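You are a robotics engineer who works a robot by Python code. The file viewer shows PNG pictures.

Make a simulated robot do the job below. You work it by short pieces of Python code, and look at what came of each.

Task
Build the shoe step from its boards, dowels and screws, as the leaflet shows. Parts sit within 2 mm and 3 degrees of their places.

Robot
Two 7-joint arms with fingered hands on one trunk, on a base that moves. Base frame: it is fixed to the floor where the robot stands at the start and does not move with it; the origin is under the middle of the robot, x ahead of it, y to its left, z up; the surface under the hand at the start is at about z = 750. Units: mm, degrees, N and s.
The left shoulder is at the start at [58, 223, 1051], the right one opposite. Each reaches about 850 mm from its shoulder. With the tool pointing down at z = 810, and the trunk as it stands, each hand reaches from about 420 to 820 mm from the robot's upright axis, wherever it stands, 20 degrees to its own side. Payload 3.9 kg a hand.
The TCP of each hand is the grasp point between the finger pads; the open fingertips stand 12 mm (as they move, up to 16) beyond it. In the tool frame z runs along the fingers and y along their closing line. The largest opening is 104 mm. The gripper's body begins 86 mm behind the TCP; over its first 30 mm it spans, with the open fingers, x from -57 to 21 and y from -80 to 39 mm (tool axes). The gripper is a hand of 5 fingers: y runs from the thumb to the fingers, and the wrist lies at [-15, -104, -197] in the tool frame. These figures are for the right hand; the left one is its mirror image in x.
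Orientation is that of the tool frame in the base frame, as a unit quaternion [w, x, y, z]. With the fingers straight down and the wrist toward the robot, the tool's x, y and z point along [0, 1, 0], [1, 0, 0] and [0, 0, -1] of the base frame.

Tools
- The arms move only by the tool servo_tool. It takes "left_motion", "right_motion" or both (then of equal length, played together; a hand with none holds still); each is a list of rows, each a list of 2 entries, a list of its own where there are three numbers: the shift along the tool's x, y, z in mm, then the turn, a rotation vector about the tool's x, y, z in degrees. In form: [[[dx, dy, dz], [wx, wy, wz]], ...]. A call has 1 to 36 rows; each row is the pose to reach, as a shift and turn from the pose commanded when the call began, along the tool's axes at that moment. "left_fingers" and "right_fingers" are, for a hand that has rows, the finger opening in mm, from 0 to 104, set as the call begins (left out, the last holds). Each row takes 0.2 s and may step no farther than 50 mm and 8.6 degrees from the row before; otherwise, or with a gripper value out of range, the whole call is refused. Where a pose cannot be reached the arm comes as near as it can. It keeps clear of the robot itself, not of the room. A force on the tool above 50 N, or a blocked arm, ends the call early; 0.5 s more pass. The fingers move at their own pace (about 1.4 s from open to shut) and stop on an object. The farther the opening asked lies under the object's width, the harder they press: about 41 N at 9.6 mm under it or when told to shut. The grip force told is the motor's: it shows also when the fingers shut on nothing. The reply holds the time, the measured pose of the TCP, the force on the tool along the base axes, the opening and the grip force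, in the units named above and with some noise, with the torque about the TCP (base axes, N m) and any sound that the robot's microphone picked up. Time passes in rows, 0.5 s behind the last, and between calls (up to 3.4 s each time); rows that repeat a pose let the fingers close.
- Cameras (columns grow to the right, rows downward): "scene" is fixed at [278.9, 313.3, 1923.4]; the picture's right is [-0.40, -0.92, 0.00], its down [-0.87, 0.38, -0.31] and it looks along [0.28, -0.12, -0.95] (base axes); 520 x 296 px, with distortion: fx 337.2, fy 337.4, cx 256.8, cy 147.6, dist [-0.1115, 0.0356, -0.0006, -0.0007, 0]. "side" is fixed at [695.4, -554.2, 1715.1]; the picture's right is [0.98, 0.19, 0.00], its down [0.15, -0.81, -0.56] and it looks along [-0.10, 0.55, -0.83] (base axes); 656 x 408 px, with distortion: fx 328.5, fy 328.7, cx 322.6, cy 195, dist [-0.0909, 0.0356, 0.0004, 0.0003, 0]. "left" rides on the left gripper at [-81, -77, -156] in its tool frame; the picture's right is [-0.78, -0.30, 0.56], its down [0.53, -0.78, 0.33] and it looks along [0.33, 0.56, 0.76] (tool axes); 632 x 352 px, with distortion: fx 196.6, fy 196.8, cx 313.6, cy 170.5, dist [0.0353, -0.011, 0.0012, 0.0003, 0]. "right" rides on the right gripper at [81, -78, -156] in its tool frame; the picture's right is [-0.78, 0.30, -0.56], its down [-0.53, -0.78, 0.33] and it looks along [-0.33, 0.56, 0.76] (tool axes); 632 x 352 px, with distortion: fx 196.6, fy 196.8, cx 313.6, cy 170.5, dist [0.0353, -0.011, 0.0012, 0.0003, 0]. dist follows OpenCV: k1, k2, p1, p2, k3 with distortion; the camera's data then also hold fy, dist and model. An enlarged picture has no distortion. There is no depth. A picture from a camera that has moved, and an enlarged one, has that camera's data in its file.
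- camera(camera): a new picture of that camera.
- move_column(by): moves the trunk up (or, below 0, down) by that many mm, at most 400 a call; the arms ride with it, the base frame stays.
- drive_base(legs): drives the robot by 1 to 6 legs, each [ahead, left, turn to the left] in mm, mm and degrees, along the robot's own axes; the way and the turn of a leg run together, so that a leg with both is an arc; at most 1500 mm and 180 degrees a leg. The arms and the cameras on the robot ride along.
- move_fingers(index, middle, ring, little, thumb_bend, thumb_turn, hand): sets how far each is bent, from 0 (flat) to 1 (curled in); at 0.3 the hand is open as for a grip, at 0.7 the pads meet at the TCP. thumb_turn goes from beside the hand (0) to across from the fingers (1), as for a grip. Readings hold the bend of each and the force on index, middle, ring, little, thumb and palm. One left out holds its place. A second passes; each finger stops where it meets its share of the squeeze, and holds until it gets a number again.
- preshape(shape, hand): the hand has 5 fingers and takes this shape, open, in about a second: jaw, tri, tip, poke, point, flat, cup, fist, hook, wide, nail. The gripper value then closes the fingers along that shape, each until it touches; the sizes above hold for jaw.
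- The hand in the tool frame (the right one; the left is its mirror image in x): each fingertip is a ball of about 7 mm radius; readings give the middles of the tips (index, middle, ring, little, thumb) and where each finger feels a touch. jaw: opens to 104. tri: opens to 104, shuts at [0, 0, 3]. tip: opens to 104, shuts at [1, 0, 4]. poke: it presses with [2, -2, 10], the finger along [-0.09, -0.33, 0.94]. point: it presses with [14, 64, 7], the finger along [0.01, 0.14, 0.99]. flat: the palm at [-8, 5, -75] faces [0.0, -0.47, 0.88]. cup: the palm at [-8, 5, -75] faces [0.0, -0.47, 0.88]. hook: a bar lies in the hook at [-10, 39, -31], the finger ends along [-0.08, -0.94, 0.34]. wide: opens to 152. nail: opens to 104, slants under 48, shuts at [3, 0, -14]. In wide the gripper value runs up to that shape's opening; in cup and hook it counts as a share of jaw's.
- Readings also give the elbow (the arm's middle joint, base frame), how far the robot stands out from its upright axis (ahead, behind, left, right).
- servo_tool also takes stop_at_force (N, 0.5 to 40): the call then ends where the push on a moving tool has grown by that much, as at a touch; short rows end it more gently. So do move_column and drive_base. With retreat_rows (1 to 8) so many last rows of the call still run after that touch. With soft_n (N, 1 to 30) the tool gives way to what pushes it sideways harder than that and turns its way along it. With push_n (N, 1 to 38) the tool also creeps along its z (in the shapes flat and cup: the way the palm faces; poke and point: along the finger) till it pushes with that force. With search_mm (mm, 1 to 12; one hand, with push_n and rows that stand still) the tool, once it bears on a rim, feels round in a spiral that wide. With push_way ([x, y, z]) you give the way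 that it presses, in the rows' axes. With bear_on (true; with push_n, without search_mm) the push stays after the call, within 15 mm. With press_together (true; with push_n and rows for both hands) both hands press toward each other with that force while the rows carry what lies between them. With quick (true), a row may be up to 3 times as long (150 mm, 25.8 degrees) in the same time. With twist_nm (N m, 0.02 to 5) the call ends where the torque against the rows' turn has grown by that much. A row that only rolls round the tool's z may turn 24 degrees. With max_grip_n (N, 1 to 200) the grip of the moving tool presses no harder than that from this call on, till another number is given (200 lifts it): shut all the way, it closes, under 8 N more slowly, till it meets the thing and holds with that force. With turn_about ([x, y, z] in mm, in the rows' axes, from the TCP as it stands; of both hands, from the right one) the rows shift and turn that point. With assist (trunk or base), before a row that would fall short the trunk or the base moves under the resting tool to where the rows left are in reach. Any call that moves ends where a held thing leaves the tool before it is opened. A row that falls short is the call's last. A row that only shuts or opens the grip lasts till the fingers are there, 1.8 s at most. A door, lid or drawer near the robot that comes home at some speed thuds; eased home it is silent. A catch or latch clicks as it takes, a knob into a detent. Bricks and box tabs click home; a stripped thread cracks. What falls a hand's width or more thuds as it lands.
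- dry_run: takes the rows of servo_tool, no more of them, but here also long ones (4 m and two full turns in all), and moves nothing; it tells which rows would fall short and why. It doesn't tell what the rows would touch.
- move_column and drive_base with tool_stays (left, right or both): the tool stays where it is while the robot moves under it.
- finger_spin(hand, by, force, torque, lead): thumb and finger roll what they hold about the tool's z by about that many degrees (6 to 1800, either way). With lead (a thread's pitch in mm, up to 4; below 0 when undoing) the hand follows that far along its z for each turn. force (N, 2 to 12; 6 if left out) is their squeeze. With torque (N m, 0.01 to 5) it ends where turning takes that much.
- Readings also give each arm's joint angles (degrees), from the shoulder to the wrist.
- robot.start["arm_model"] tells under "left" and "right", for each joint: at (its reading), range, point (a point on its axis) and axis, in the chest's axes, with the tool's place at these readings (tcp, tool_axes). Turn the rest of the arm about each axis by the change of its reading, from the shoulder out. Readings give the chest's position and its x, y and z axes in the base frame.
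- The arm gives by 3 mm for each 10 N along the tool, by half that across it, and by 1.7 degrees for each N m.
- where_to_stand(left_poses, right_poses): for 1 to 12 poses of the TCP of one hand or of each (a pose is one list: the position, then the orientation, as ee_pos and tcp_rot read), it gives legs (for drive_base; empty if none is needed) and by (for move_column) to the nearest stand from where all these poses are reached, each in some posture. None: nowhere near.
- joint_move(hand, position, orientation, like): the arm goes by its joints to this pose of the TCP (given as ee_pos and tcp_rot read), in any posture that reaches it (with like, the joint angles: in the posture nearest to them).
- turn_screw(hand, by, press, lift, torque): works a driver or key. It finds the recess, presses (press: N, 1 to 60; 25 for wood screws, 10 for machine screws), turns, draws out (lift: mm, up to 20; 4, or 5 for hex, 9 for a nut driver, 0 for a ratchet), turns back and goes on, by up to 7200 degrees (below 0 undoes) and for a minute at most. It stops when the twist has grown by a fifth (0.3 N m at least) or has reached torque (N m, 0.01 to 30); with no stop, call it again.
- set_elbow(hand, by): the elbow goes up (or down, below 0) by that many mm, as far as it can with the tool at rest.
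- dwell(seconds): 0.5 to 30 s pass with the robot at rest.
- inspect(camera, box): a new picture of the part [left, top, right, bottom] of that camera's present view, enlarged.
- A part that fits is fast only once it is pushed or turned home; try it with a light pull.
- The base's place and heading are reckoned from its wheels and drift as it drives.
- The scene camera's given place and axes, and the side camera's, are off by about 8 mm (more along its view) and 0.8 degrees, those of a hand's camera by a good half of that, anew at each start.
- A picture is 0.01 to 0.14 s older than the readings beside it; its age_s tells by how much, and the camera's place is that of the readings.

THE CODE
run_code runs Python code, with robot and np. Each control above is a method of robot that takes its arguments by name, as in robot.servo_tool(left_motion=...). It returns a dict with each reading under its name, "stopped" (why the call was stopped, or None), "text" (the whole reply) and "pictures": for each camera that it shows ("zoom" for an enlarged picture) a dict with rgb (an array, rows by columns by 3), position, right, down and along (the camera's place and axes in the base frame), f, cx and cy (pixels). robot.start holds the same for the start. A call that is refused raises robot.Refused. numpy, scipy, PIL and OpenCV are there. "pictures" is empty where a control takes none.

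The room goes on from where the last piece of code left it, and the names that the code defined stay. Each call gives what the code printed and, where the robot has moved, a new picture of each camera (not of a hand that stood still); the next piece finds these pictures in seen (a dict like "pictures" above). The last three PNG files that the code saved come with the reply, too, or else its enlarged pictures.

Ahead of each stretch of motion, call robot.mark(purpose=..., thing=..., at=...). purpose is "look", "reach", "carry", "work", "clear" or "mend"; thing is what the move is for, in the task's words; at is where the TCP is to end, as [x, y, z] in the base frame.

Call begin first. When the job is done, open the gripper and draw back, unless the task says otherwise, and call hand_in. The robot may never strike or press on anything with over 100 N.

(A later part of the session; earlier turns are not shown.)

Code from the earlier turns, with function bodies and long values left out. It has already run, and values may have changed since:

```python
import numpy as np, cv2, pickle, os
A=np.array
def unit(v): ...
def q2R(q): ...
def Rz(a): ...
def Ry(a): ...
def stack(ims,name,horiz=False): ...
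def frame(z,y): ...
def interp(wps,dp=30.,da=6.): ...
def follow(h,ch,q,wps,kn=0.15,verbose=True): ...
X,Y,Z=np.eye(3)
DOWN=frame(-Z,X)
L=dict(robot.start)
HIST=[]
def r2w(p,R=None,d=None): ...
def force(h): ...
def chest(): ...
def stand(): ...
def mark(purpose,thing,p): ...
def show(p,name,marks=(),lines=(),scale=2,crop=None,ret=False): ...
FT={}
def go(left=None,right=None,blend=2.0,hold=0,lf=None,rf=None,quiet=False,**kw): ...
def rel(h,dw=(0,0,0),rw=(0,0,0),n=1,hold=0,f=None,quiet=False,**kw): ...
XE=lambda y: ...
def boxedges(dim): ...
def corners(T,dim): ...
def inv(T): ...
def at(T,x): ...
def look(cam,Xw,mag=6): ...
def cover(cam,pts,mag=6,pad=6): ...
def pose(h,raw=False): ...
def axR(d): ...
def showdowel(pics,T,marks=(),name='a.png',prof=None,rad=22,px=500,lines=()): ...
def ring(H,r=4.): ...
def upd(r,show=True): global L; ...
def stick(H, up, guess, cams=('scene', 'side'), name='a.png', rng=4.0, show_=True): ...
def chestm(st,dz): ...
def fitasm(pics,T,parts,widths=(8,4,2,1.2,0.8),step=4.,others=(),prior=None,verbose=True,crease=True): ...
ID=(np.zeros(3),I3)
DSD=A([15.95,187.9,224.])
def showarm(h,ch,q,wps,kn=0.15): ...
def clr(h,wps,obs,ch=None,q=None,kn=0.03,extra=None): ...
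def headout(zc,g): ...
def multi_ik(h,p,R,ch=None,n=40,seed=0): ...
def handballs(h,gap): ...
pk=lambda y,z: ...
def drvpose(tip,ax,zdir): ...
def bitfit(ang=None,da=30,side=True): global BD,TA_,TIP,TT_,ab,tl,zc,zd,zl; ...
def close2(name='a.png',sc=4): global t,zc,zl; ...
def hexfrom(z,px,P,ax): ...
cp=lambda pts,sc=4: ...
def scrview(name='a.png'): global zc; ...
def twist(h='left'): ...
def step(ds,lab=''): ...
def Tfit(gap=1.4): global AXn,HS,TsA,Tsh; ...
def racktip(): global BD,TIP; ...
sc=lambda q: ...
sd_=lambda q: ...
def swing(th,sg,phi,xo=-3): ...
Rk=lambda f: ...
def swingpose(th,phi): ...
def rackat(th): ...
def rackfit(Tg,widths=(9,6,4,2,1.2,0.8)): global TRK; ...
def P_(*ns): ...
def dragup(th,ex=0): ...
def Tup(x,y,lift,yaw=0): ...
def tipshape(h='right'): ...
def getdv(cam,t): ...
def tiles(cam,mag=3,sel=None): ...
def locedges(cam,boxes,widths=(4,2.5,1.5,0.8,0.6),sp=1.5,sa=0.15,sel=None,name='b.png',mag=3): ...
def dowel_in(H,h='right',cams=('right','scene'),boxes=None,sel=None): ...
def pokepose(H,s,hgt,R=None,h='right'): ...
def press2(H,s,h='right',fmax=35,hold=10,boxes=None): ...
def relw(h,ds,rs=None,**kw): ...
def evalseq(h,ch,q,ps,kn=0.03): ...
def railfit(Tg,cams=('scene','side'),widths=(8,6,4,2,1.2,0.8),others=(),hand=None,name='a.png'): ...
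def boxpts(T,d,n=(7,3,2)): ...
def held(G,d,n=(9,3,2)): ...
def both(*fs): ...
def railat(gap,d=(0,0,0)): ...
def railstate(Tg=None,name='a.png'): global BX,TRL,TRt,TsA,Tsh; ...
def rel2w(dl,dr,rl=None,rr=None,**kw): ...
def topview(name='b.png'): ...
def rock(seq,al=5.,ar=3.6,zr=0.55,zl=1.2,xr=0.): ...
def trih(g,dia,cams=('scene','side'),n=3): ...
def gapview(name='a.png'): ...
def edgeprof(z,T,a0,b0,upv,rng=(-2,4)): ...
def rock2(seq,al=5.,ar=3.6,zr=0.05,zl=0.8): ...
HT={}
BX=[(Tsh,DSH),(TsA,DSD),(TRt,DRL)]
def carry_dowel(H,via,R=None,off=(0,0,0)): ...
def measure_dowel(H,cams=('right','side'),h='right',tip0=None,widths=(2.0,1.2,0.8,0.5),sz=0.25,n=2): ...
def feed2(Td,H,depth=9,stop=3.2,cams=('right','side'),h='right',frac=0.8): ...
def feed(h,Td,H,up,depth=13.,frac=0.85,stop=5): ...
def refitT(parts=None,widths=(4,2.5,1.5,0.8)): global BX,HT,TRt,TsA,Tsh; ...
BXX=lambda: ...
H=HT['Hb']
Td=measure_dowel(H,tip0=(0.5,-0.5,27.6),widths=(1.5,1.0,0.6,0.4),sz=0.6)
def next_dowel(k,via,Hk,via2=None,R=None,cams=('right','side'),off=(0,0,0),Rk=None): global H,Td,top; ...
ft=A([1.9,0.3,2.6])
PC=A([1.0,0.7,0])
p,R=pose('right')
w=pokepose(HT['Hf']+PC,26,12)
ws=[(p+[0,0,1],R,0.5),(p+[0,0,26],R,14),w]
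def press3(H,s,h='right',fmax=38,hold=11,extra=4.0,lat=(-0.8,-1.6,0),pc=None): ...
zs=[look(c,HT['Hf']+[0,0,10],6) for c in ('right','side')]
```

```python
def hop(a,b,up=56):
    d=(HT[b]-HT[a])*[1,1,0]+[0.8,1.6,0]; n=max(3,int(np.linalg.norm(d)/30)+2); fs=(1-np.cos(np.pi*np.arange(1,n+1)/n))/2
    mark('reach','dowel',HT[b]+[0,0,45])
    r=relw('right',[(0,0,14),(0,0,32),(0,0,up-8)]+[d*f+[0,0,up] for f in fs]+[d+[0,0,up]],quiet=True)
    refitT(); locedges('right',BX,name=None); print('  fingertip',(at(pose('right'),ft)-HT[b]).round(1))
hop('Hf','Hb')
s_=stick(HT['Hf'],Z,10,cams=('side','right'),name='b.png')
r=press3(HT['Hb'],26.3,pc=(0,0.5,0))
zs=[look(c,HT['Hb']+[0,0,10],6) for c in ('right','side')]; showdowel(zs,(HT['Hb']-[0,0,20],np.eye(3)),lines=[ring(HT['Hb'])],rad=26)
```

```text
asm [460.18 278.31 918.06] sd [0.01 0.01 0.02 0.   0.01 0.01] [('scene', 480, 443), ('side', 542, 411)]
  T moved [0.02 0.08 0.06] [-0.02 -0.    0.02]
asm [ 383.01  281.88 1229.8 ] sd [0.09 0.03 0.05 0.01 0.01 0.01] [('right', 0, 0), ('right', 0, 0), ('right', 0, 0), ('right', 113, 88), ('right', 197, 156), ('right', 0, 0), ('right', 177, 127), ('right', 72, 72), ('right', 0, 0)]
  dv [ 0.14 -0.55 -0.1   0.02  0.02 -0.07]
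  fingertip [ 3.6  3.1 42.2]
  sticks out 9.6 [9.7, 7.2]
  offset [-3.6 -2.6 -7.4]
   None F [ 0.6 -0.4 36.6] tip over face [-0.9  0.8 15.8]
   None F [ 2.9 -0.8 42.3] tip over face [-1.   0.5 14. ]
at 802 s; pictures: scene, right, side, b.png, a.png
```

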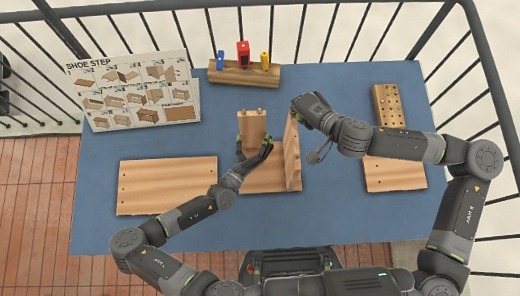

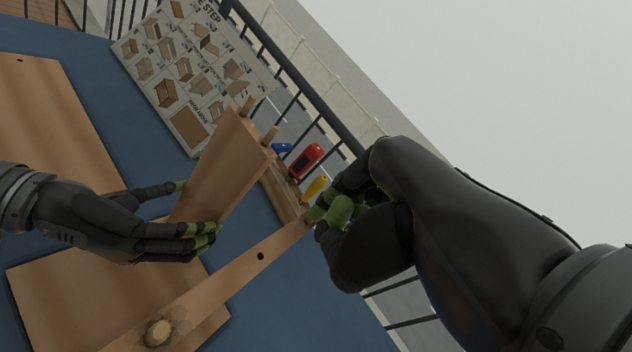

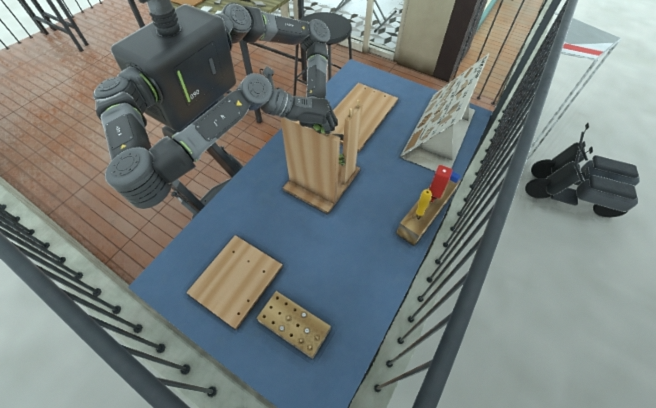

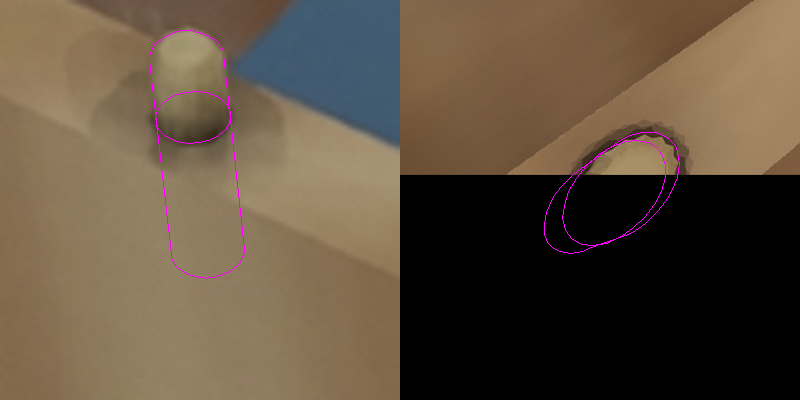

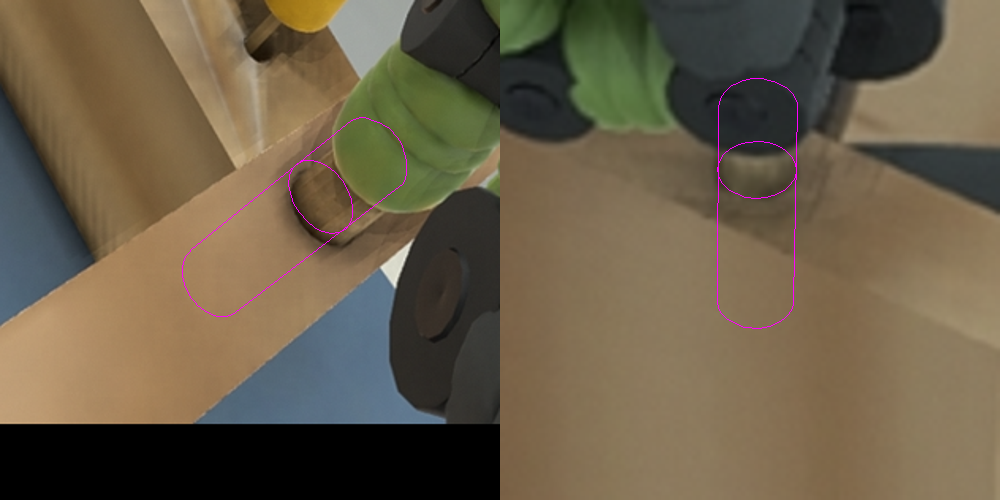

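```python
hop('Hb','R1')
s_=stick(HT['Hb'],Z,10,cams=('side',),name='b.png')
r=press3(HT['R1'],26.5,pc=(0.3,0.5,0)); print('left',force('left').round(1))
if not r['stopped']:
    hop('R1','R2')
    r=press3(HT['R2'],26.5,pc=(0.3,0.5,0)); print('left',force('left').round(1))
zs=[look(c,HT['R2']+[0,0,10],6) for c in ('right','side')]; showdowel(zs,(HT['R2']-[0,0,20],np.eye(3)),lines=[ring(HT['R2'])],rad=46)
```

```text
asm [459.81 277.86 918.05] sd [0.02 0.01 0.03 0.   0.01 0.01] [('scene', 367, 339), ('side', 536, 419)]
  T moved [-0.37 -0.46 -0.01] [ 0.02  0.01 -0.16]
asm [ 396.27  377.   1227.65] sd [0.06 0.09 0.06 0.01 0.01 0.03] [('right', 0, 0), ('right', 0, 0), ('right', 0, 0), ('right', 0, 0), ('right', 82, 74), ('right', 0, 0), ('right', 92, 67), ('right', 238, 207), ('right', 0, 0)]
  dv [ 1.05  0.4   0.95  0.2  -0.12 -0.06]
  fingertip [ 2.3  2.1 39.3]
  sticks out 10.2 [10.2]
  offset [-2.  -1.6 -4.3]
   None F [ 0.2 -0.7 36.7] tip over face [-1.9  1.6 15.2]
   None F [-0.4  1.1 42.9] tip over face [-1.3  0.  13.8]
left [ 2.6 -0.7 -3.6]
asm [459.73 278.07 918.02] sd [0.02 0.02 0.03 0.01 0.01 0.01] [('scene', 345, 315), ('side', 538, 419)]
  T moved [-0.08  0.21 -0.04] [-0.    0.    0.04]
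asm [ 396.75  422.48 1226.65] sd [0.12 0.1  0.09 0.01 0.02 0.03] [('right', 0, 0), ('right', 0, 0), ('right', 0, 0), ('right', 0, 0), ('right', 22, 18), ('right', 0, 0), ('right', 40, 18), ('right', 226, 178), ('right', 0, 0)]
  dv [ 2.38  1.37 -0.65  0.36 -0.3  -0.25]
  fingertip [ 1.   1.  40.7]
  offset [-0.7 -0.5 -5.7]
   None F [ 0.5 -0.4 36.3] tip over face [-0.7 -1.2 17. ]
   None F [ 1.6  1.6 42.6] tip over face [-1.8 -0.6 14.8]
left [ 2.1  1.7 -4.7]
at 815 s; pictures: scene, right, side, b.png, a.png
```

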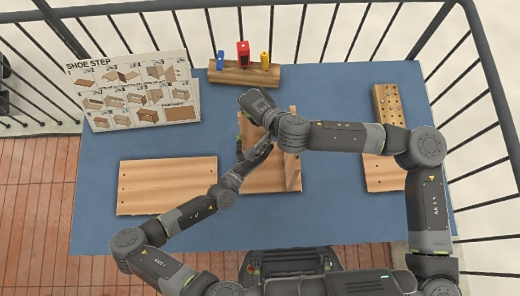

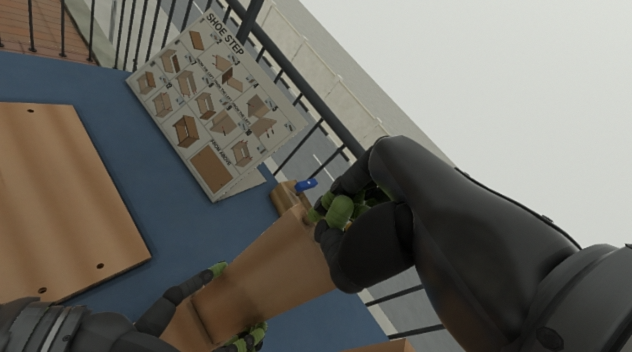

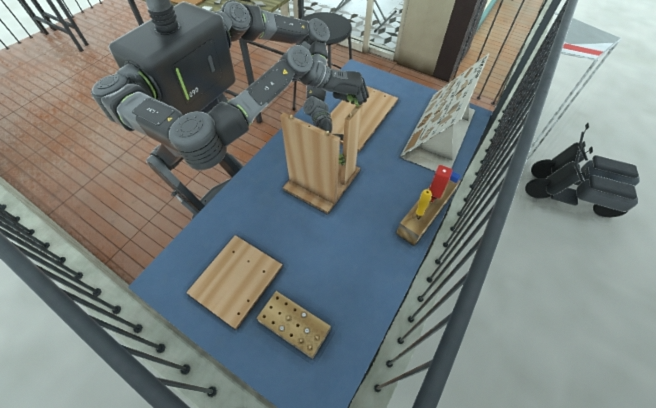

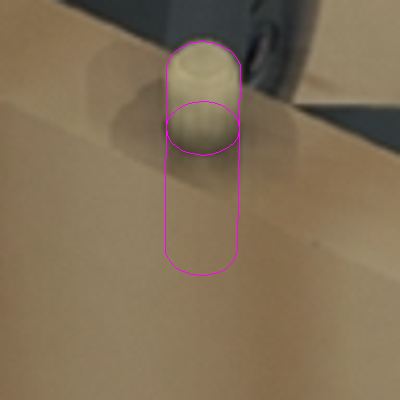

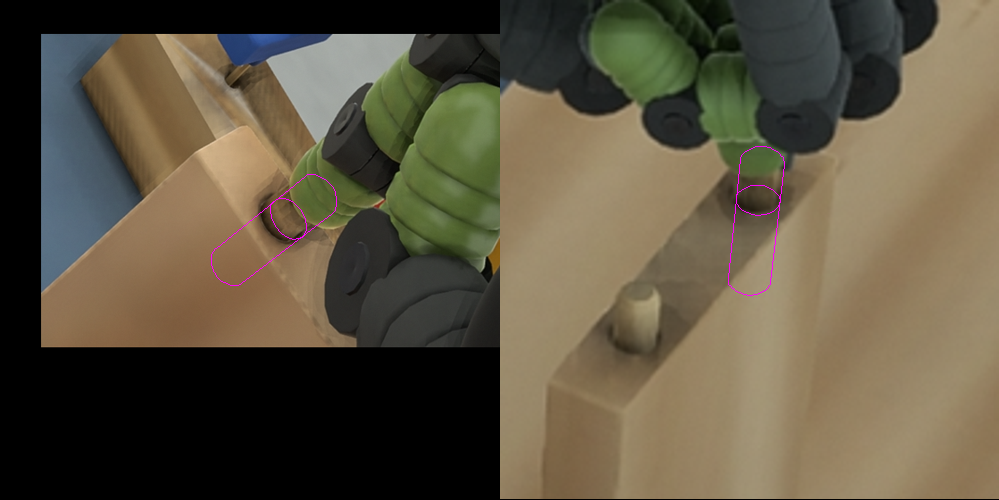

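```python
mark('clear','dowel',pose('right')[0]+[-20,-150,60])
r=relw('right',[(0,0,14),(0,0,32),(0,-4,50),(-2,-22,64),(-6,-55,74),(-12,-95,80),(-18,-135,82),(-22,-160,82),(-23,-168,82)])
refitT()
for k_ in HT: print(k_,end=''); stick(HT[k_],Z,10,cams=('side',),show_=False)
def hp(h_,h):
    p_,R_=r2w(A(h_[h+'_ee_pos']),q2R(h_[h+'_tcp_rot'])); return '%s %s z%s y%s F%s g%.0f/%.0f'%(h_.get(h+'_shape'),p_.round().astype(int),R_[:,2].round(2),R_[:,1].round(2),np.round(h_[h+'_wrist_force']).astype(int),h_[h+'_finger_gap'],h_[h+'_grasp_force'])
for h_ in HIST:
    if 'right_ee_pos' in h_ and h_['time_s']<36: print(round(h_['time_s'],1),np.round(h_.get('robot x, y, heading',[0])).astype(int),'L',hp(h_,'left'),'| R',hp(h_,'right'))
```

```text
t=817.3 stopped=None | right joints allow a turn about the tool's z of: [170.0, -190.0] | stops so far: 1, the hardest at 52 N
  R [ 513.9  246.8 1145.4] z [ 0.27  0.18 -0.95] y [0.77 0.54 0.33] F [-1.  -0.2 -0.9] M [-0.    0.01 -0.03] gap 0.0 grip 0.1 q [102  34 -78 111  64 -64  49]
asm [459.73 278.44 918.03] sd [0.01 0.01 0.02 0.   0.01 0.01] [('scene', 481, 449), ('side', 536, 425)]
  T moved [-0.    0.38  0.01] [ 0.   -0.   -0.03]
R2  sticks out 13.7 [13.7]
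R1  sticks out 10.5 [10.5]
Hb  sticks out 10.3 [10.3]
Hf  sticks out 9.7 [9.7]
2.1 [-191  217  -21] L jaw [ 363  222 1001] z[-0.  0. -1.] y[ 1.    0.01 -0.  ] F[0 0 0] g104/0 | R jaw [ 181 -150  975] z[-0.  0. -1.] y[ 1.  0. -0.] F[0 0 0] g104/0
4.4 [-191  218  -21] L jaw [ 363  222 1000] z[-0.  0. -1.] y[ 1.    0.01 -0.  ] F[0 0 1] g104/0 | R jaw [ 180 -150  976] z[-0.  0. -1.] y[ 1.  0. -0.] F[0 0 0] g104/0
5.6 [-191  218  -21] L fingers [ 364  223 1002] z[-0.  0. -1.] y[ 1.    0.01 -0.  ] F[ 0 -1 -1] g134/0 | R jaw [ 180 -150  976] z[-0.  0. -1.] y[ 1.  0. -0.] F[1 0 0] g104/0
7.8 [-191  218  -21] L fingers [461 303 793] z[ 0.16 -0.06 -0.99] y[ 0.93 -0.32  0.17] F[ 0 -1  0] g148/0 | R jaw [ 180 -150  977] z[-0.  0. -1.] y[ 1.  0. -0.] F[0 0 0] g104/0
11.2 [-191  218  -21] L fingers [240 306 756] z[ 0.12 -0.03 -0.99] y[ 0.94 -0.32  0.13] F[ 2 -1  1] g149/1 | R jaw [ 180 -149  977] z[-0.  0. -1.] y[ 1.  0. -0.] F[ 0 -1  1] g104/0
17.1 [-191  218  -21] L fingers [ 83 362 815] z[ 0.91 -0.41  0.  ] y[ 0. -0. -1.] F[ 0  0 -1] g148/0 | R jaw [ 179 -149  978] z[ 0.  0. -1.] y[1. 0. 0.] F[0 0 0] g104/0
19.4 [-191  218  -21] L jaw [153 333 758] z[ 0.91 -0.42 -0.  ] y[-0.01 -0.   -1.  ] F[0 0 1] g56/0 | R jaw [ 179 -149  978] z[ 0.  0. -1.] y[1. 0. 0.] F[-1  0  0] g104/0
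21.9 [-191  218  -21] L jaw [153 333 758] z[ 0.9  -0.43 -0.  ] y[-0.    0.01 -1.  ] F[0 0 0] g7/41 | R jaw [ 180 -149  978] z[ 0.  0. -1.] y[1. 0. 0.] F[0 0 0] g104/0
22.9 [-191  218  -21] L jaw [167 329 788] z[ 0.9  -0.43 -0.01] y[-0.01  0.   -1.  ] F[ 1 -1 -6] g7/41 | R jaw [ 180 -149  977] z[-0.  0. -1.] y[ 1.  0. -0.] F[0 1 0] g104/0
24.7 [-191  218  -21] L jaw [238 308 858] z[ 0.91 -0.43 -0.  ] y[-0. -0. -1.] F[ 0  0 -6] g7/41 | R jaw [ 180 -149  977] z[-0.  0. -1.] y[ 1.  0. -0.] F[0 1 0] g104/0
27.2 [ 31 125 -21] L jaw [479 307 858] z[ 0.9  -0.43 -0.  ] y[-0. -0. -1.] F[ 1 -1 -6] g7/42 | R jaw [ 420 -152  976] z[-0. -0. -1.] y[ 1.  0. -0.] F[0 0 0] g104/0
30.7 [ 31 125 -21] L jaw [516 141 932] z[1.   0.04 0.03] y[ 0.04 -0.99 -0.12] F[-4  0  7] g5/41 | R jaw [ 419 -152  976] z[-0.  0. -1.] y[ 1.  0. -0.] F[0 0 0] g104/0
33.0 [ 31 125 -21] L jaw [456 185 901] z[ 1.    0.01 -0.  ] y[ 0.01 -1.    0.  ] F[0 1 2] g6/41 | R jaw [ 419 -151  977] z[-0.  0. -1.] y[ 1.  0. -0.] F[-1  1  0] g104/0
34.5 [ 31 125 -21] L jaw [457 171 900] z[0.99 0.1  0.  ] y[ 0.1  -0.99 -0.11] F[3 1 4] g6/41 | R jaw [ 419 -152  977] z[ 0.  0. -1.] y[1. 0. 0.] F[1 0 0] g104/0
35.9 [ 31 125 -21] L jaw [477 176 900] z[ 0.99  0.11 -0.02] y[ 0.11 -0.99 -0.12] F[0 0 0] g22/0 | R jaw [ 419 -151  976] z[-0.  0. -1.] y[ 1.  0. -0.] F[0 0 0] g104/0
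at 817 s; pictures: scene, right, side, 3603_zoom.png, 3604_zoom.png, 3605_zoom.png
```

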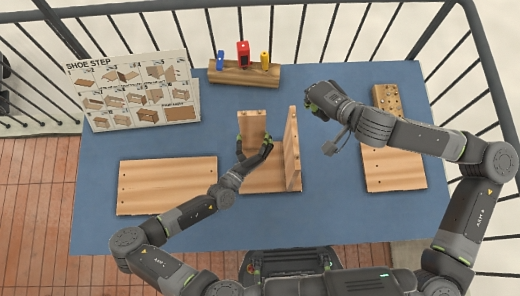

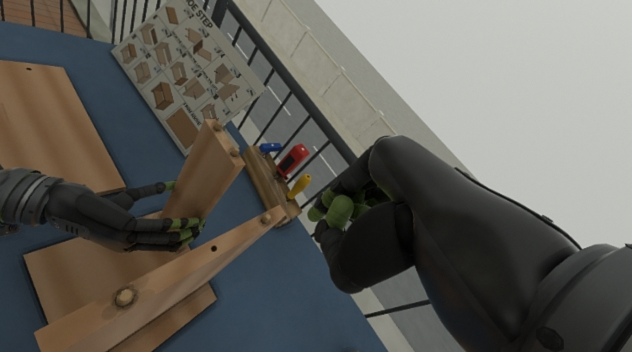

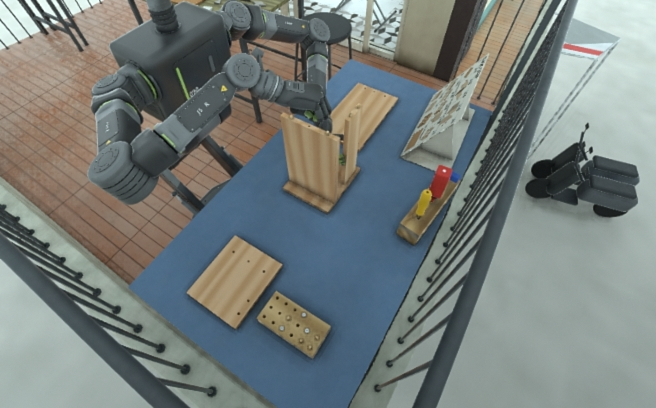

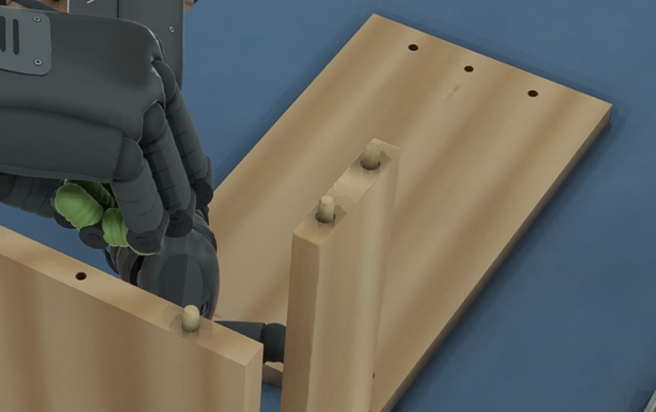

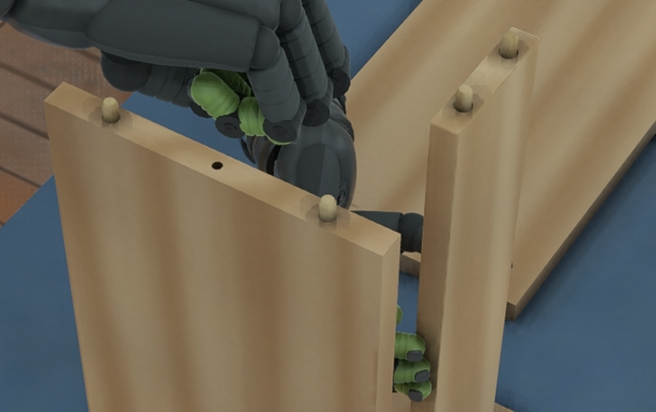

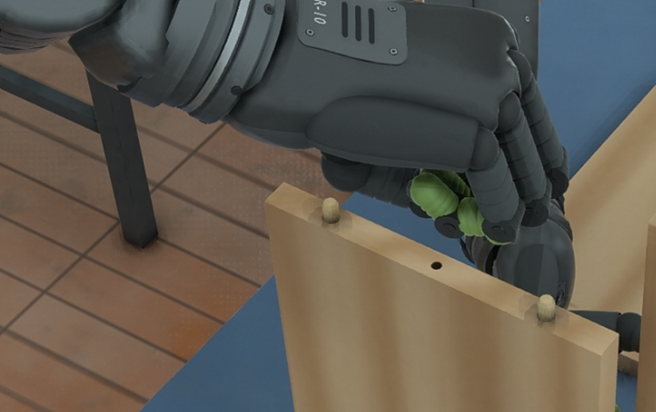

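```python
locedges('right',BX,name=None)
stick(HT['R2'],Z,10.5,cams=('side','right'),rng=2.0,name='a.png'); stick(HT['R1'],Z,10.5,cams=('side','right'),rng=2.0,name='b.png')
last=None
for h_ in HIST:
    if 'right_ee_pos' in h_ and 150<h_['time_s']<215: print(round(h_['time_s'],1),np.round(h_.get('robot x, y, heading',[0])).astype(int),h_.get('trunk travel left (down, up)'),'L',hp(h_,'left'),np.round(h_['left_joint angles']).astype(int))
```

```text
asm [ 371.68  250.8  1261.89] sd [0.07 0.04 0.05 0.   0.01 0.01] [('right', 0, 0), ('right', 0, 0), ('right', 0, 0), ('right', 174, 119), ('right', 192, 161), ('right', 0, 0), ('right', 215, 179), ('right', 100, 97), ('right', 0, 0)]
  dv [ 0.68  0.17  1.16  0.06 -0.04  0.02]
  sticks out 10.7 [10.8, 10.6]
  sticks out 10.5 [10.5, 10.5]
151.5 [125  86 -21] [-274.0, 118.0] L jaw [498 331 902] z[ 0.01 -1.    0.01] y[1.   0.01 0.01] F[ 1  0 -1] g46/0 [ -4  50 -12 101 -32  38 166]
157.0 [125  86 -21] [-274.0, 118.0] L jaw [ 772  409 1118] z[-0.01  0.   -1.  ] y[ 1.    0.06 -0.  ] F[1 0 0] g75/0 [106  31 -83  51  76 -74  23]
158.8 [125  86 -21] [-194.0, 198.0] L jaw [ 772  408 1038] z[-0.  0. -1.] y[ 1.    0.06 -0.  ] F[1 0 0] g75/0 [ 95  29 -45  61  48 -91  20]
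161.6 [125  86 -21] [-194.0, 198.0] L jaw [838 406 938] z[-0.02 -0.   -1.  ] y[ 1.    0.   -0.02] F[ 0 -1  0] g75/0 [ 92  20 -46  38  46 -73   8]
163.3 [125  86 -21] [-194.0, 198.0] L jaw [839 407 915] z[-0.02 -0.   -1.  ] y[ 1.    0.   -0.02] F[0 0 0] g58/0 [ 89  20 -45  38  46 -71   8]
164.8 [125  86 -21] [-194.0, 198.0] L jaw [838 407 915] z[-0.02 -0.   -1.  ] y[ 1.    0.   -0.02] F[-1 -1 -1] g28/41 [ 89  20 -45  38  46 -71   8]
168.8 [125  86 -21] [-194.0, 198.0] L jaw [ 501  573 1010] z[ 0.  0. -1.] y[0.94 0.35 0.  ] F[ 0  0 -3] g26/41 [ 55  90 -20 118  76 -88  45]
170.1 [125  86 -21] [-194.0, 198.0] L jaw [ 503  573 1011] z[ 0. -0. -1.] y[0.94 0.35 0.  ] F[ 1  0 -4] g26/41 [ 55  91 -20 118  76 -88  45]
175.0 [125  86 -21] [-194.0, 198.0] L jaw [ 502  573 1010] z[ 0. -0. -1.] y[0.94 0.35 0.  ] F[ 0  1 -3] g26/41 [ 55  90 -20 118  76 -88  45]
177.2 [196 291 -21] [-194.0, 197.0] L jaw [ 496  797 1010] z[ 0. -0. -1.] y[0.94 0.35 0.  ] F[ 0  1 -3] g26/41 [ 55  90 -20 118  76 -88  45]
181.5 [196 291 -21] [-194.0, 197.0] L jaw [ 494  794 1011] z[ 0.  0. -1.] y[0.94 0.35 0.  ] F[ 0  0 -3] g27/42 [ 55  90 -20 118  76 -88  45]
185.5 [196 292 -21] [-194.0, 197.0] L jaw [ 493  795 1009] z[ 0.  0. -1.] y[0.94 0.35 0.  ] F[ 0  0 -3] g27/40 [ 55  90 -20 118  76 -88  45]
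190.1 [119 168 -51] [-194.0, 198.0] L jaw [ 634  387 1010] z[ 0. -0. -1.] y[ 0.99 -0.16  0.  ] F[ 0  0 -4] g27/41 [ 55  90 -20 118  76 -88  45]
194.1 [120 168 -51] [-194.0, 198.0] L jaw [ 626 -123  980] z[ 0.01  0.   -1.  ] y[ 0.76 -0.65  0.  ] F[ 0  1 -4] g27/41 [ 92   6 -57  65  45 -87  36]
194.8 [120 168 -51] [-194.0, 198.0] L jaw [ 621 -128  970] z[ 0.01  0.01 -1.  ] y[ 0.76 -0.65  0.  ] F[ 0  1 -2] g27/41 [ 92   5 -57  65  45 -87  37]
at 817 s; pictures: a.png, b.png
```

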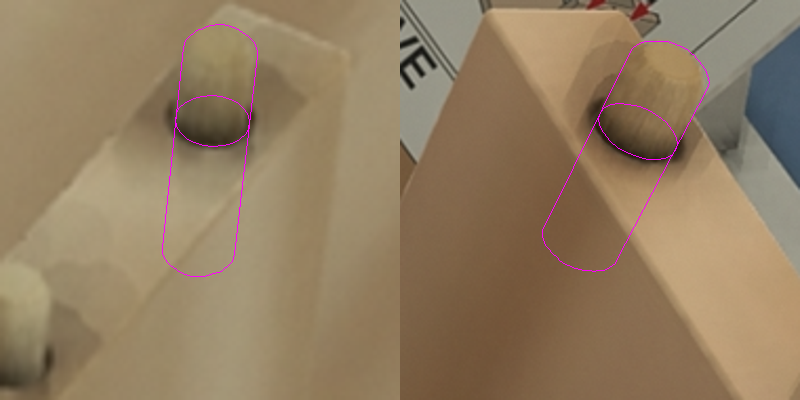

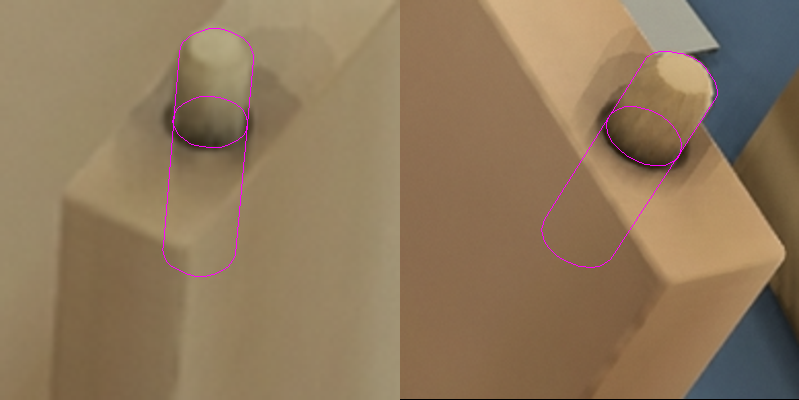

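```python
for h_ in HIST:
    if 'right_ee_pos' in h_ and 60<h_['time_s']<128:
        s_=hp(h_,'left')
        if s_[:18]!=last: print(round(h_['time_s'],1),np.round(h_.get('robot x, y, heading',[0])).astype(int),h_.get('trunk travel left (down, up)'),'L',s_,np.round(h_['left_joint angles']).astype(int))
        last=s_[:18]
for h_ in HIST:
    if 'right_ee_pos' in h_ and 215<h_['time_s']<345:
        s_=hp(h_,'left')
        if s_[:18]!=last: print(round(h_['time_s'],1),np.round(h_.get('robot x, y, heading',[0])).astype(int),h_.get('trunk travel left (down, up)'),'L',s_,np.round(h_['left_joint angles']).astype(int))
        last=s_[:18]
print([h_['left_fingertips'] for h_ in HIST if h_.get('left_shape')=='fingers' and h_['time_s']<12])
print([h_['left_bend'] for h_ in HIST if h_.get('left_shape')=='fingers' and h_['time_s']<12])
P_('tableedge','XE')
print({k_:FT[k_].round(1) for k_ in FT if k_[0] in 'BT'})
```

```text
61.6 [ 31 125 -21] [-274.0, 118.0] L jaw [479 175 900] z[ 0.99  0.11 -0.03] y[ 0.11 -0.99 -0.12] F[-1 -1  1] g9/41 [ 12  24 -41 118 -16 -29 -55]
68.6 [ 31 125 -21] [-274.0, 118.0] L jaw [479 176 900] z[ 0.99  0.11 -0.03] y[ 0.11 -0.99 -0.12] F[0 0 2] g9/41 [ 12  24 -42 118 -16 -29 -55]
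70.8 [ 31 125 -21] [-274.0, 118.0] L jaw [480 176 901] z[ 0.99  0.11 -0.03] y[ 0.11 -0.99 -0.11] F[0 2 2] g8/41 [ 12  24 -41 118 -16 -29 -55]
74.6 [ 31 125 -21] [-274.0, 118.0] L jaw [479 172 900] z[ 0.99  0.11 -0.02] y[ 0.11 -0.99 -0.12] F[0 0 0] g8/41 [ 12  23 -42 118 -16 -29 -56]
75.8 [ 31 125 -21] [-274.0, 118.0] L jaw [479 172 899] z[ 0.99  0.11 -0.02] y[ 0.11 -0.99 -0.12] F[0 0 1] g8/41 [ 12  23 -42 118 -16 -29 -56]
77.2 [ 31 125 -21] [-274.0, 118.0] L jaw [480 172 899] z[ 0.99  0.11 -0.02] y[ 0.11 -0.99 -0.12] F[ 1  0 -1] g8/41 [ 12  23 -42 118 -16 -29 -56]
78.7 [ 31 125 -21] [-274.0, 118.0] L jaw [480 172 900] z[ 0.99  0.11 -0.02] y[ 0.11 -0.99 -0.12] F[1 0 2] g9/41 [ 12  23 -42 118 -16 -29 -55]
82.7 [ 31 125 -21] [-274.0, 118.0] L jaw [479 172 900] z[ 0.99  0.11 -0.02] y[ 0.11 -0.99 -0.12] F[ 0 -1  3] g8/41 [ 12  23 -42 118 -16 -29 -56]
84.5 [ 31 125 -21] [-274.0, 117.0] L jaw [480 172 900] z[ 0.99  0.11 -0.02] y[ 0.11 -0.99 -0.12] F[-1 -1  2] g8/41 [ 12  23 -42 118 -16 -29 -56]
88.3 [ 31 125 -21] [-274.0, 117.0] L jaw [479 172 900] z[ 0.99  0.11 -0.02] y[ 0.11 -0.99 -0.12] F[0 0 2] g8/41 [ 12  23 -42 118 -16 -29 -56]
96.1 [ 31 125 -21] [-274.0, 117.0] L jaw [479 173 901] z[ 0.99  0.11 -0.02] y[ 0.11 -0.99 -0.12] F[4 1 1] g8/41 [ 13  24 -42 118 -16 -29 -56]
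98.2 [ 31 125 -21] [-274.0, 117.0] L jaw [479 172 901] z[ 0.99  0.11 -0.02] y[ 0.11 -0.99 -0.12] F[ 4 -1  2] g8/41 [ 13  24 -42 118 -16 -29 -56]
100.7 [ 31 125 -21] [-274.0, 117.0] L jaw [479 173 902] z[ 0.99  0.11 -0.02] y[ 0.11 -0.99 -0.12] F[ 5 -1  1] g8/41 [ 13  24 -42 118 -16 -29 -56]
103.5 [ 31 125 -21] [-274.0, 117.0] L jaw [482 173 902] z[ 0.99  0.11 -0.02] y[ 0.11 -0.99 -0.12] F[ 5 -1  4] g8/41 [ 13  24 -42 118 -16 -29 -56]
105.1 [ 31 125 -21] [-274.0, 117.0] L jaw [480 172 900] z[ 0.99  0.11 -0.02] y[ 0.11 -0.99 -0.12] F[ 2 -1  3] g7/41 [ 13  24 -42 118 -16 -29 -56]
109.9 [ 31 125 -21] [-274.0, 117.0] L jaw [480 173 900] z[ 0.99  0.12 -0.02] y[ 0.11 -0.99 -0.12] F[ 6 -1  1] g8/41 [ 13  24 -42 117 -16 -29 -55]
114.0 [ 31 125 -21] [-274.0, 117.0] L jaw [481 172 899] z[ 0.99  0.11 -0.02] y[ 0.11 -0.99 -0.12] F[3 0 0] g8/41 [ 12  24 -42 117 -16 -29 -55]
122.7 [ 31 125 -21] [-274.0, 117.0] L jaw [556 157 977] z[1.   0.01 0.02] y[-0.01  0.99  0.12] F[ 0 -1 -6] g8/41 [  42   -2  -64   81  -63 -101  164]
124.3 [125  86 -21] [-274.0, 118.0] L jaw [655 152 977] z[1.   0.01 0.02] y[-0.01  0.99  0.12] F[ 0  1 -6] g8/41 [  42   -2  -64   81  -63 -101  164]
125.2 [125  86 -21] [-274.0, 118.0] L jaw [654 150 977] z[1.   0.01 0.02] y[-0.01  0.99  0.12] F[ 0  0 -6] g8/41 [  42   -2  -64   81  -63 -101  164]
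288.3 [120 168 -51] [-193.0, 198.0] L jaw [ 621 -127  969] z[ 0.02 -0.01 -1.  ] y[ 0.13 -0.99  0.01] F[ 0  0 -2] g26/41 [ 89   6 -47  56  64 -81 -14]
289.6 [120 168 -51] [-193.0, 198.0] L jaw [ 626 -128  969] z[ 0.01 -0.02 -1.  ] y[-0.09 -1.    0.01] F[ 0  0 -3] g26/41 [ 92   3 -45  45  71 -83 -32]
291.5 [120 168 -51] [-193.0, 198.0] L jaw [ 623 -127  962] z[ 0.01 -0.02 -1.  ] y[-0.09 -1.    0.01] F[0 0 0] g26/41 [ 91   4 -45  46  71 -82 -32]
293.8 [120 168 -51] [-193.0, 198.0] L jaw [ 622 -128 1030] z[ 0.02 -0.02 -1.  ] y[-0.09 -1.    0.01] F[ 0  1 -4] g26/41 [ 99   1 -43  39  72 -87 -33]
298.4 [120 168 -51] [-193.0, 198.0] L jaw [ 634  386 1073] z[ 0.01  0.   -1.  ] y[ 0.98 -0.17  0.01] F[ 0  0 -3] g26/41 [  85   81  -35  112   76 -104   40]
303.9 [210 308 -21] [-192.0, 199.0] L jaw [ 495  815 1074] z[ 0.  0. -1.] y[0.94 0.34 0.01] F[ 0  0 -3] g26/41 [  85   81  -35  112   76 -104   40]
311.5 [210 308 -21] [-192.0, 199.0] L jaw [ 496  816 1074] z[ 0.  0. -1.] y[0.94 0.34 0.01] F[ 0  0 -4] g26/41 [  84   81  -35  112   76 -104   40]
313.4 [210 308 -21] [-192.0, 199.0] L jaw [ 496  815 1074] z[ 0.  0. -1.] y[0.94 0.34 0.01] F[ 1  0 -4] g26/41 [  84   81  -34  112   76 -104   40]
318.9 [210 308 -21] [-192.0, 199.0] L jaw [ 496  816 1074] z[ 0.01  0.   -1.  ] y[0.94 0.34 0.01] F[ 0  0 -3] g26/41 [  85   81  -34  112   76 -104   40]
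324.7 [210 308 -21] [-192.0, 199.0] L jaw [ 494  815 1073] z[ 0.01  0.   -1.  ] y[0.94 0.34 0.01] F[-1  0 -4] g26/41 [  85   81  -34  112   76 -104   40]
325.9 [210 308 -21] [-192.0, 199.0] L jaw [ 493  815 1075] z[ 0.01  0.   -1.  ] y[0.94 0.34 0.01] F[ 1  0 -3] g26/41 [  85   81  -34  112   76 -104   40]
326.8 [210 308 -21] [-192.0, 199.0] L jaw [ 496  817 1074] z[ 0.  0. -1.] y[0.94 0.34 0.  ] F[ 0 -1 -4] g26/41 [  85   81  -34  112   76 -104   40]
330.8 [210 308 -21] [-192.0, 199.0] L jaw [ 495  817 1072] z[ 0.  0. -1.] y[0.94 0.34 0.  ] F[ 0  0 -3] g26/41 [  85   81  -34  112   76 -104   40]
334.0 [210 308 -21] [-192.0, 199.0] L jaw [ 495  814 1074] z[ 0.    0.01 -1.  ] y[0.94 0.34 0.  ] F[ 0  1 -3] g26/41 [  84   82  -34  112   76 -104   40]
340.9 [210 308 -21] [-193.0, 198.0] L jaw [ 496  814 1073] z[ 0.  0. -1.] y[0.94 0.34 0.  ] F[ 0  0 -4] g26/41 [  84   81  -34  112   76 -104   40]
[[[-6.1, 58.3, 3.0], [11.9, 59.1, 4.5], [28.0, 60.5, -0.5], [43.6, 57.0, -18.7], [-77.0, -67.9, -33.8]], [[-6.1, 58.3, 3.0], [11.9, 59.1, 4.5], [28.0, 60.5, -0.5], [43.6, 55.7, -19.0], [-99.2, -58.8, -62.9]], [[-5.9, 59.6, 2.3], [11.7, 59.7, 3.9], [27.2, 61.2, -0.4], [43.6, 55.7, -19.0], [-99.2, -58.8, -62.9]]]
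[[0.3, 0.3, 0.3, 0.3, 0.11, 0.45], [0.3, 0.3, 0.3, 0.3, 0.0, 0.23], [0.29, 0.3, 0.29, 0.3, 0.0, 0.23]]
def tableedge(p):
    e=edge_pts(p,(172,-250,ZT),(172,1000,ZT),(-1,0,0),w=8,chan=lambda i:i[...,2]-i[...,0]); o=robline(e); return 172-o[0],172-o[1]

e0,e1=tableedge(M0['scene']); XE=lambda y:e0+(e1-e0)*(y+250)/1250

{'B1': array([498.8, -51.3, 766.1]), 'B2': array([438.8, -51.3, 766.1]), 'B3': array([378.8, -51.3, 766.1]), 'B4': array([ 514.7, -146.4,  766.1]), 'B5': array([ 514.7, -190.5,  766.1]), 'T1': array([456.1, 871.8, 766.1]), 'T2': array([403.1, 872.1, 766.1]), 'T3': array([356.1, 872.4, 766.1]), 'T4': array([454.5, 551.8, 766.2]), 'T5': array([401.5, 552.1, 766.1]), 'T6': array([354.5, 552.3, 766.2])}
at 817 s; pictures: none, as the robot has not moved
```

```python
RB0=np.stack([A([0,0,-1.]),A([-1.,0,0]),A([0,1.,0])],1); print(np.linalg.det(RB0))
# side B frame as in the finished piece: x toward side A (its inner face), y to the front, z to the top
RB0=np.stack([A([0,0,1.]),A([-1.,0,0]),A([0,-1.,0])],1); print(np.linalg.det(RB0))
TB=(A([438.8,-115.4,758.2]),RB0)
def boxfit(Tg,dim,cams=('scene','side'),widths=(8,6,4,2,1.2,0.8),others=(),hand=None,name='a.png',scale=1.0):
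    pics=[cover(c,list(corners(Tg,A(dim)+30)),6,pad=8) for c in cams]
    if hand: pics+=tiles(hand)
    T=fitasm(pics,Tg,[(ID,dim)],widths=widths,others=[(a[0],a[1],A(b)) for a,b in others])
    if name: stack([show(p_,None,lines=[[at(T,a),at(T,b)] for a,b,_,_ in boxedges(dim)],scale=scale) for p_ in pics[:len(cams)]],name,True)
    return T
TB=boxfit(TB,DSD,widths=(4,2,1.2,0.8)); print(TB[1].round(3))
HB={k_:at(inv(TB),FT[k_]) for k_ in ('B1','B2','B3','B4','B5')}; print({k_:v.round(2) for k_,v in HB.items()})
print('edge',XE(-230),XE(0))
RH_=Ry(-6)@DOWN; ph=A([490,-108.5,757])
wr=[(A([515,90,1090]),Rz(15)@Ry(-10)@DOWN),(ph+[0,15,130],RH_),(ph+[0,0,45],RH_,22)]
p,R=pose('left'); wl=[(p+[0,0,0.5],R,0.2),(p+[-60,6,20],R,12)]
clr('right',wr+[(ph,RH_)],{'b%d'%i:b for i,b in enumerate(BX)},extra=both(handballs('right',104),lambda P:[(at(P,[99,-59,-63]),10)]))
for st,dz in (((-240,245,0),110),((-255,245,0),110),((-255,245,0),60)):
    ch=chestm(st,dz); RT_=frame(A([1.,0,0]),A([0,0,-1.])); d=A([st[0]-stand()[0],0,0])
    q0=follow('right',chest(),L['right_joint angles'],interp([pose('right')]+[w[:2] for w in wr]+[(ph,RH_)],25,8),0.03,verbose=False)[1][-1]
    print(st,dz,q0.round())
    seq=[(ph+d,RH_),(ph+d+[10,0,50],RH_),(A([170,-116,850]),frame(unit(A([1.,0,-.6])),A([0,-1.,0]))),(A([80,-116,820]),frame(A([1.,0,0]),unit(A([0,-.5,-1.])))),(A([70,-116,760]),RT_),(A([151,-116,758]),RT_),(A([170,-116,860]),RT_)]
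    showarm('right',ch,q0,interp(seq,60,25),kn=0.03)
```

```text
1.0
1.0
asm [ 438.87 -115.28  758.42] sd [0.02 0.02 0.04 0.02 0.03 0.01] [('scene', 245, 241), ('side', 269, 261)]
[[-0. -1. -0.]
 [-0.  0. -1.]
 [ 1. -0. -0.]]
{'B1': array([  7.68, -59.87, -63.99]), 'B2': array([  7.68,   0.15, -63.97]), 'B3': array([  7.7 ,  60.17, -63.95]), 'B4': array([  7.72, -75.91,  31.06]), 'B5': array([  7.74, -75.95,  75.1 ])}
edge 166.2198868644847 167.47434950684348
  err 0.0 marg 22 {'b0': 62, 'b1': 235, 'b2': 108} rail 66 end [ 55  69 -87 103  22 -36  71]
(-240, 245, 0) 110 [ 56.  69. -89. 103.  21. -36.  72.]
   [ 242. -108.  807.] [ 61  72 -86 108  32 -41  63] marg 36 elbow [-114. -283. 1106.] wrist [ 117. -124.  992.] rail 69
   [ 227. -110.  816.] [ 49  76 -79 115  11 -44  97] marg 29 elbow [-142. -290. 1102.] wrist [  74. -117.  979.] rail 61
   [ 213. -112.  824.] [ 39  77 -74 120  -5 -54 125] marg 24 elbow [-156. -292. 1095.] wrist [  39. -100.  964.] rail 55
   [ 199. -113.  833.] [ 31  74 -69 124 -14 -68 147] marg 20 elbow [-161. -288. 1077.] wrist [ 12. -75. 950.] rail 48
   [ 184. -114.  841.] [ 21  69 -62 127 -18 -82 162] marg 10 elbow [-165. -278. 1045.] wrist [ -3. -44. 941.] rail 45
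   [ 170. -116.  850.] [  6  58 -44 128 -24 -93 168] marg 4 elbow [-190. -248.  984.] wrist [ -7. -12. 939.] rail 70
   [ 140. -116.  840.] [-22  37 -10 132 -28 -73 167] marg 5 elbow [-308. -172.  918.] wrist [-42. -27. 935.] rail 163
   [ 110. -116.  830.] [-32  15   7 133 -19 -52 164] marg 8 elbow [-380.  -66.  896.] wrist [-79. -42. 924.] rail 222
   [  80. -116.  820.] [-37   0  18 133   3 -37 158] marg 11 elbow [-412.   14.  903.] wrist [-117.  -56.  907.] rail 209
   [  75. -116.  790.] [-37   0  22 128  23 -38 152] marg 16 elbow [-411.   14.  902.] wrist [-122.  -77.  888.] rail 186
   [  70. -116.  760.] [-37   2  24 122  42 -38 147] marg 22 elbow [-409.    5.  901.] wrist [-127. -101.  864.] rail 166
   [ 110. -116.  759.] [-27  -1  26 119  38 -44 146] marg 22 elbow [-365.   19.  873.] wrist [ -87. -101.  863.] rail 166
   [ 151. -116.  758.] [-19  -3  26 115  34 -48 146] marg 20 elbow [-320.   29.  855.] wrist [ -46. -101.  862.] rail 166
   [ 160. -116.  809.] [-15  -4  29 123  30 -59 149] marg 19 elbow [-299.   36.  849.] wrist [ -37. -101.  913.] rail 166
   [ 170. -116.  860.] [-10  -4  31 130  28 -70 152] marg 14 elbow [-268.   37.  843.] wrist [ -27. -101.  964.] rail 166
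  worst 0.0
(-255, 245, 0) 110 [ 56.  69. -89. 103.  21. -36.  72.]
   [ 227. -108.  807.] [ 61  72 -86 108  32 -41  63] marg 36 elbow [-129. -283. 1106.] wrist [ 102. -124.  992.] rail 69
   [ 215. -110.  816.] [ 50  75 -78 114  11 -44  96] marg 30 elbow [-155. -289. 1101.] wrist [  62. -117.  979.] rail 61
   [ 204. -112.  824.] [ 40  76 -73 119  -4 -54 125] marg 25 elbow [-168. -290. 1092.] wrist [  30. -100.  964.] rail 54
   [ 193. -113.  833.] [ 31  73 -68 123 -13 -68 145] marg 21 elbow [-173. -286. 1073.] wrist [  6. -75. 950.] rail 48
   [ 181. -114.  841.] [ 22  68 -61 125 -17 -82 160] marg 12 elbow [-176. -274. 1039.] wrist [ -6. -44. 941.] rail 47
   [ 170. -116.  850.] [ 11  58 -47 126 -22 -93 168] marg 4 elbow [-192. -247.  984.] wrist [ -7. -12. 939.] rail 71
   [ 140. -116.  840.] [-18  38 -12 130 -26 -74 167] marg 5 elbow [-306. -175.  915.] wrist [-42. -27. 935.] rail 160
   [ 110. -116.  830.] [-29  16   6 132 -18 -54 164] marg 8 elbow [-379.  -71.  888.] wrist [-79. -42. 924.] rail 222
   [  80. -116.  820.] [-34   1  17 132   2 -39 158] marg 12 elbow [-412.   13.  892.] wrist [-117.  -56.  907.] rail 209
   [  75. -116.  790.] [-34   0  22 127  22 -40 152] marg 17 elbow [-411.   15.  891.] wrist [-122.  -77.  888.] rail 186
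   [  70. -116.  760.] [-33   1  25 122  40 -40 148] marg 22 elbow [-408.    9.  890.] wrist [-127. -101.  864.] rail 166
   [ 110. -116.  759.] [-24  -1  26 118  36 -46 147] marg 22 elbow [-364.   22.  866.] wrist [ -87. -101.  863.] rail 166
   [ 151. -116.  758.] [-16  -3  26 114  32 -49 146] marg 20 elbow [-319.   30.  850.] wrist [ -46. -101.  862.] rail 166
   [ 160. -116.  809.] [-12  -4  29 122  29 -60 149] marg 19 elbow [-298.   38.  846.] wrist [ -37. -101.  913.] rail 166
   [ 170. -116.  860.] [ -7  -4  30 128  26 -71 152] marg 16 elbow [-267.   38.  841.] wrist [ -27. -101.  964.] rail 166
  worst 0.0
(-255, 245, 0) 60 [ 56.  69. -89. 103.  21. -36.  72.]
   [ 227. -108.  807.] [ 68  77 -83 115  39 -46  59] marg 29 elbow [-135. -293. 1076.] wrist [ 102. -124.  992.] rail 43
   [ 215. -110.  816.] [ 60  82 -80 122  19 -47  92] marg 22 elbow [-159. -299. 1078.] wrist [  62. -117.  979.] rail 40
   [ 204. -112.  824.] [ 53  83 -78 128   3 -56 122] marg 16 elbow [-169. -300. 1076.] wrist [  30. -100.  964.] rail 38
   [ 193. -113.  833.] [ 46  81 -76 132  -7 -71 145] marg 12 elbow [-165. -297. 1063.] wrist [  6. -75. 950.] rail 33
   [ 181. -114.  841.] [ 39  76 -71 135 -11 -86 162] marg 9 elbow [-156. -290. 1035.] wrist [ -6. -44. 941.] rail 31
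   [ 170. -116.  850.] [  19   65  -49  136  -15 -100  168] marg 4 elbow [-167. -267.  968.] wrist [ -7. -12. 939.] rail 51
   [ 140. -116.  840.] [-16  44 -10 140 -21 -83 166] marg 4 elbow [-283. -204.  887.] wrist [-42. -27. 935.] rail 131
   [ 110. -116.  830.] [-28  19   9 141 -14 -61 163] marg 3 elbow [-369.  -87.  846.] wrist [-78. -43. 918.] rail 221
   [  80. -116.  820.] [-33   0  21 141   8 -46 154] marg 3 elbow [-406.   17.  847.] wrist [-117.  -58.  901.] rail 208
   [  75. -116.  790.] [-32  -2  26 138  25 -49 151] marg 6 elbow [-403.   27.  845.] wrist [-122.  -77.  888.] rail 186
   [  70. -116.  760.] [-32  -3  30 132  41 -50 148] marg 12 elbow [-401.   27.  843.] wrist [-127. -101.  864.] rail 166
   [ 110. -116.  759.] [-22  -4  30 129  36 -55 149] marg 15 elbow [-354.   34.  817.] wrist [ -87. -101.  863.] rail 166
   [ 151. -116.  758.] [-14  -4  29 125  32 -59 149] marg 19 elbow [-308.   38.  800.] wrist [ -46. -101.  862.] rail 166
   [ 160. -116.  809.] [ -8  -4  31 131  29 -70 152] marg 13 elbow [-278.   37.  793.] wrist [ -37. -101.  913.] rail 166
   [ 170. -116.  860.] [ -1  -3  32 137  26 -82 156] marg 7 elbow [-236.   29.  787.] wrist [ -27. -101.  964.] rail 166
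  worst 6.0
at 817 s; pictures: a.png
```

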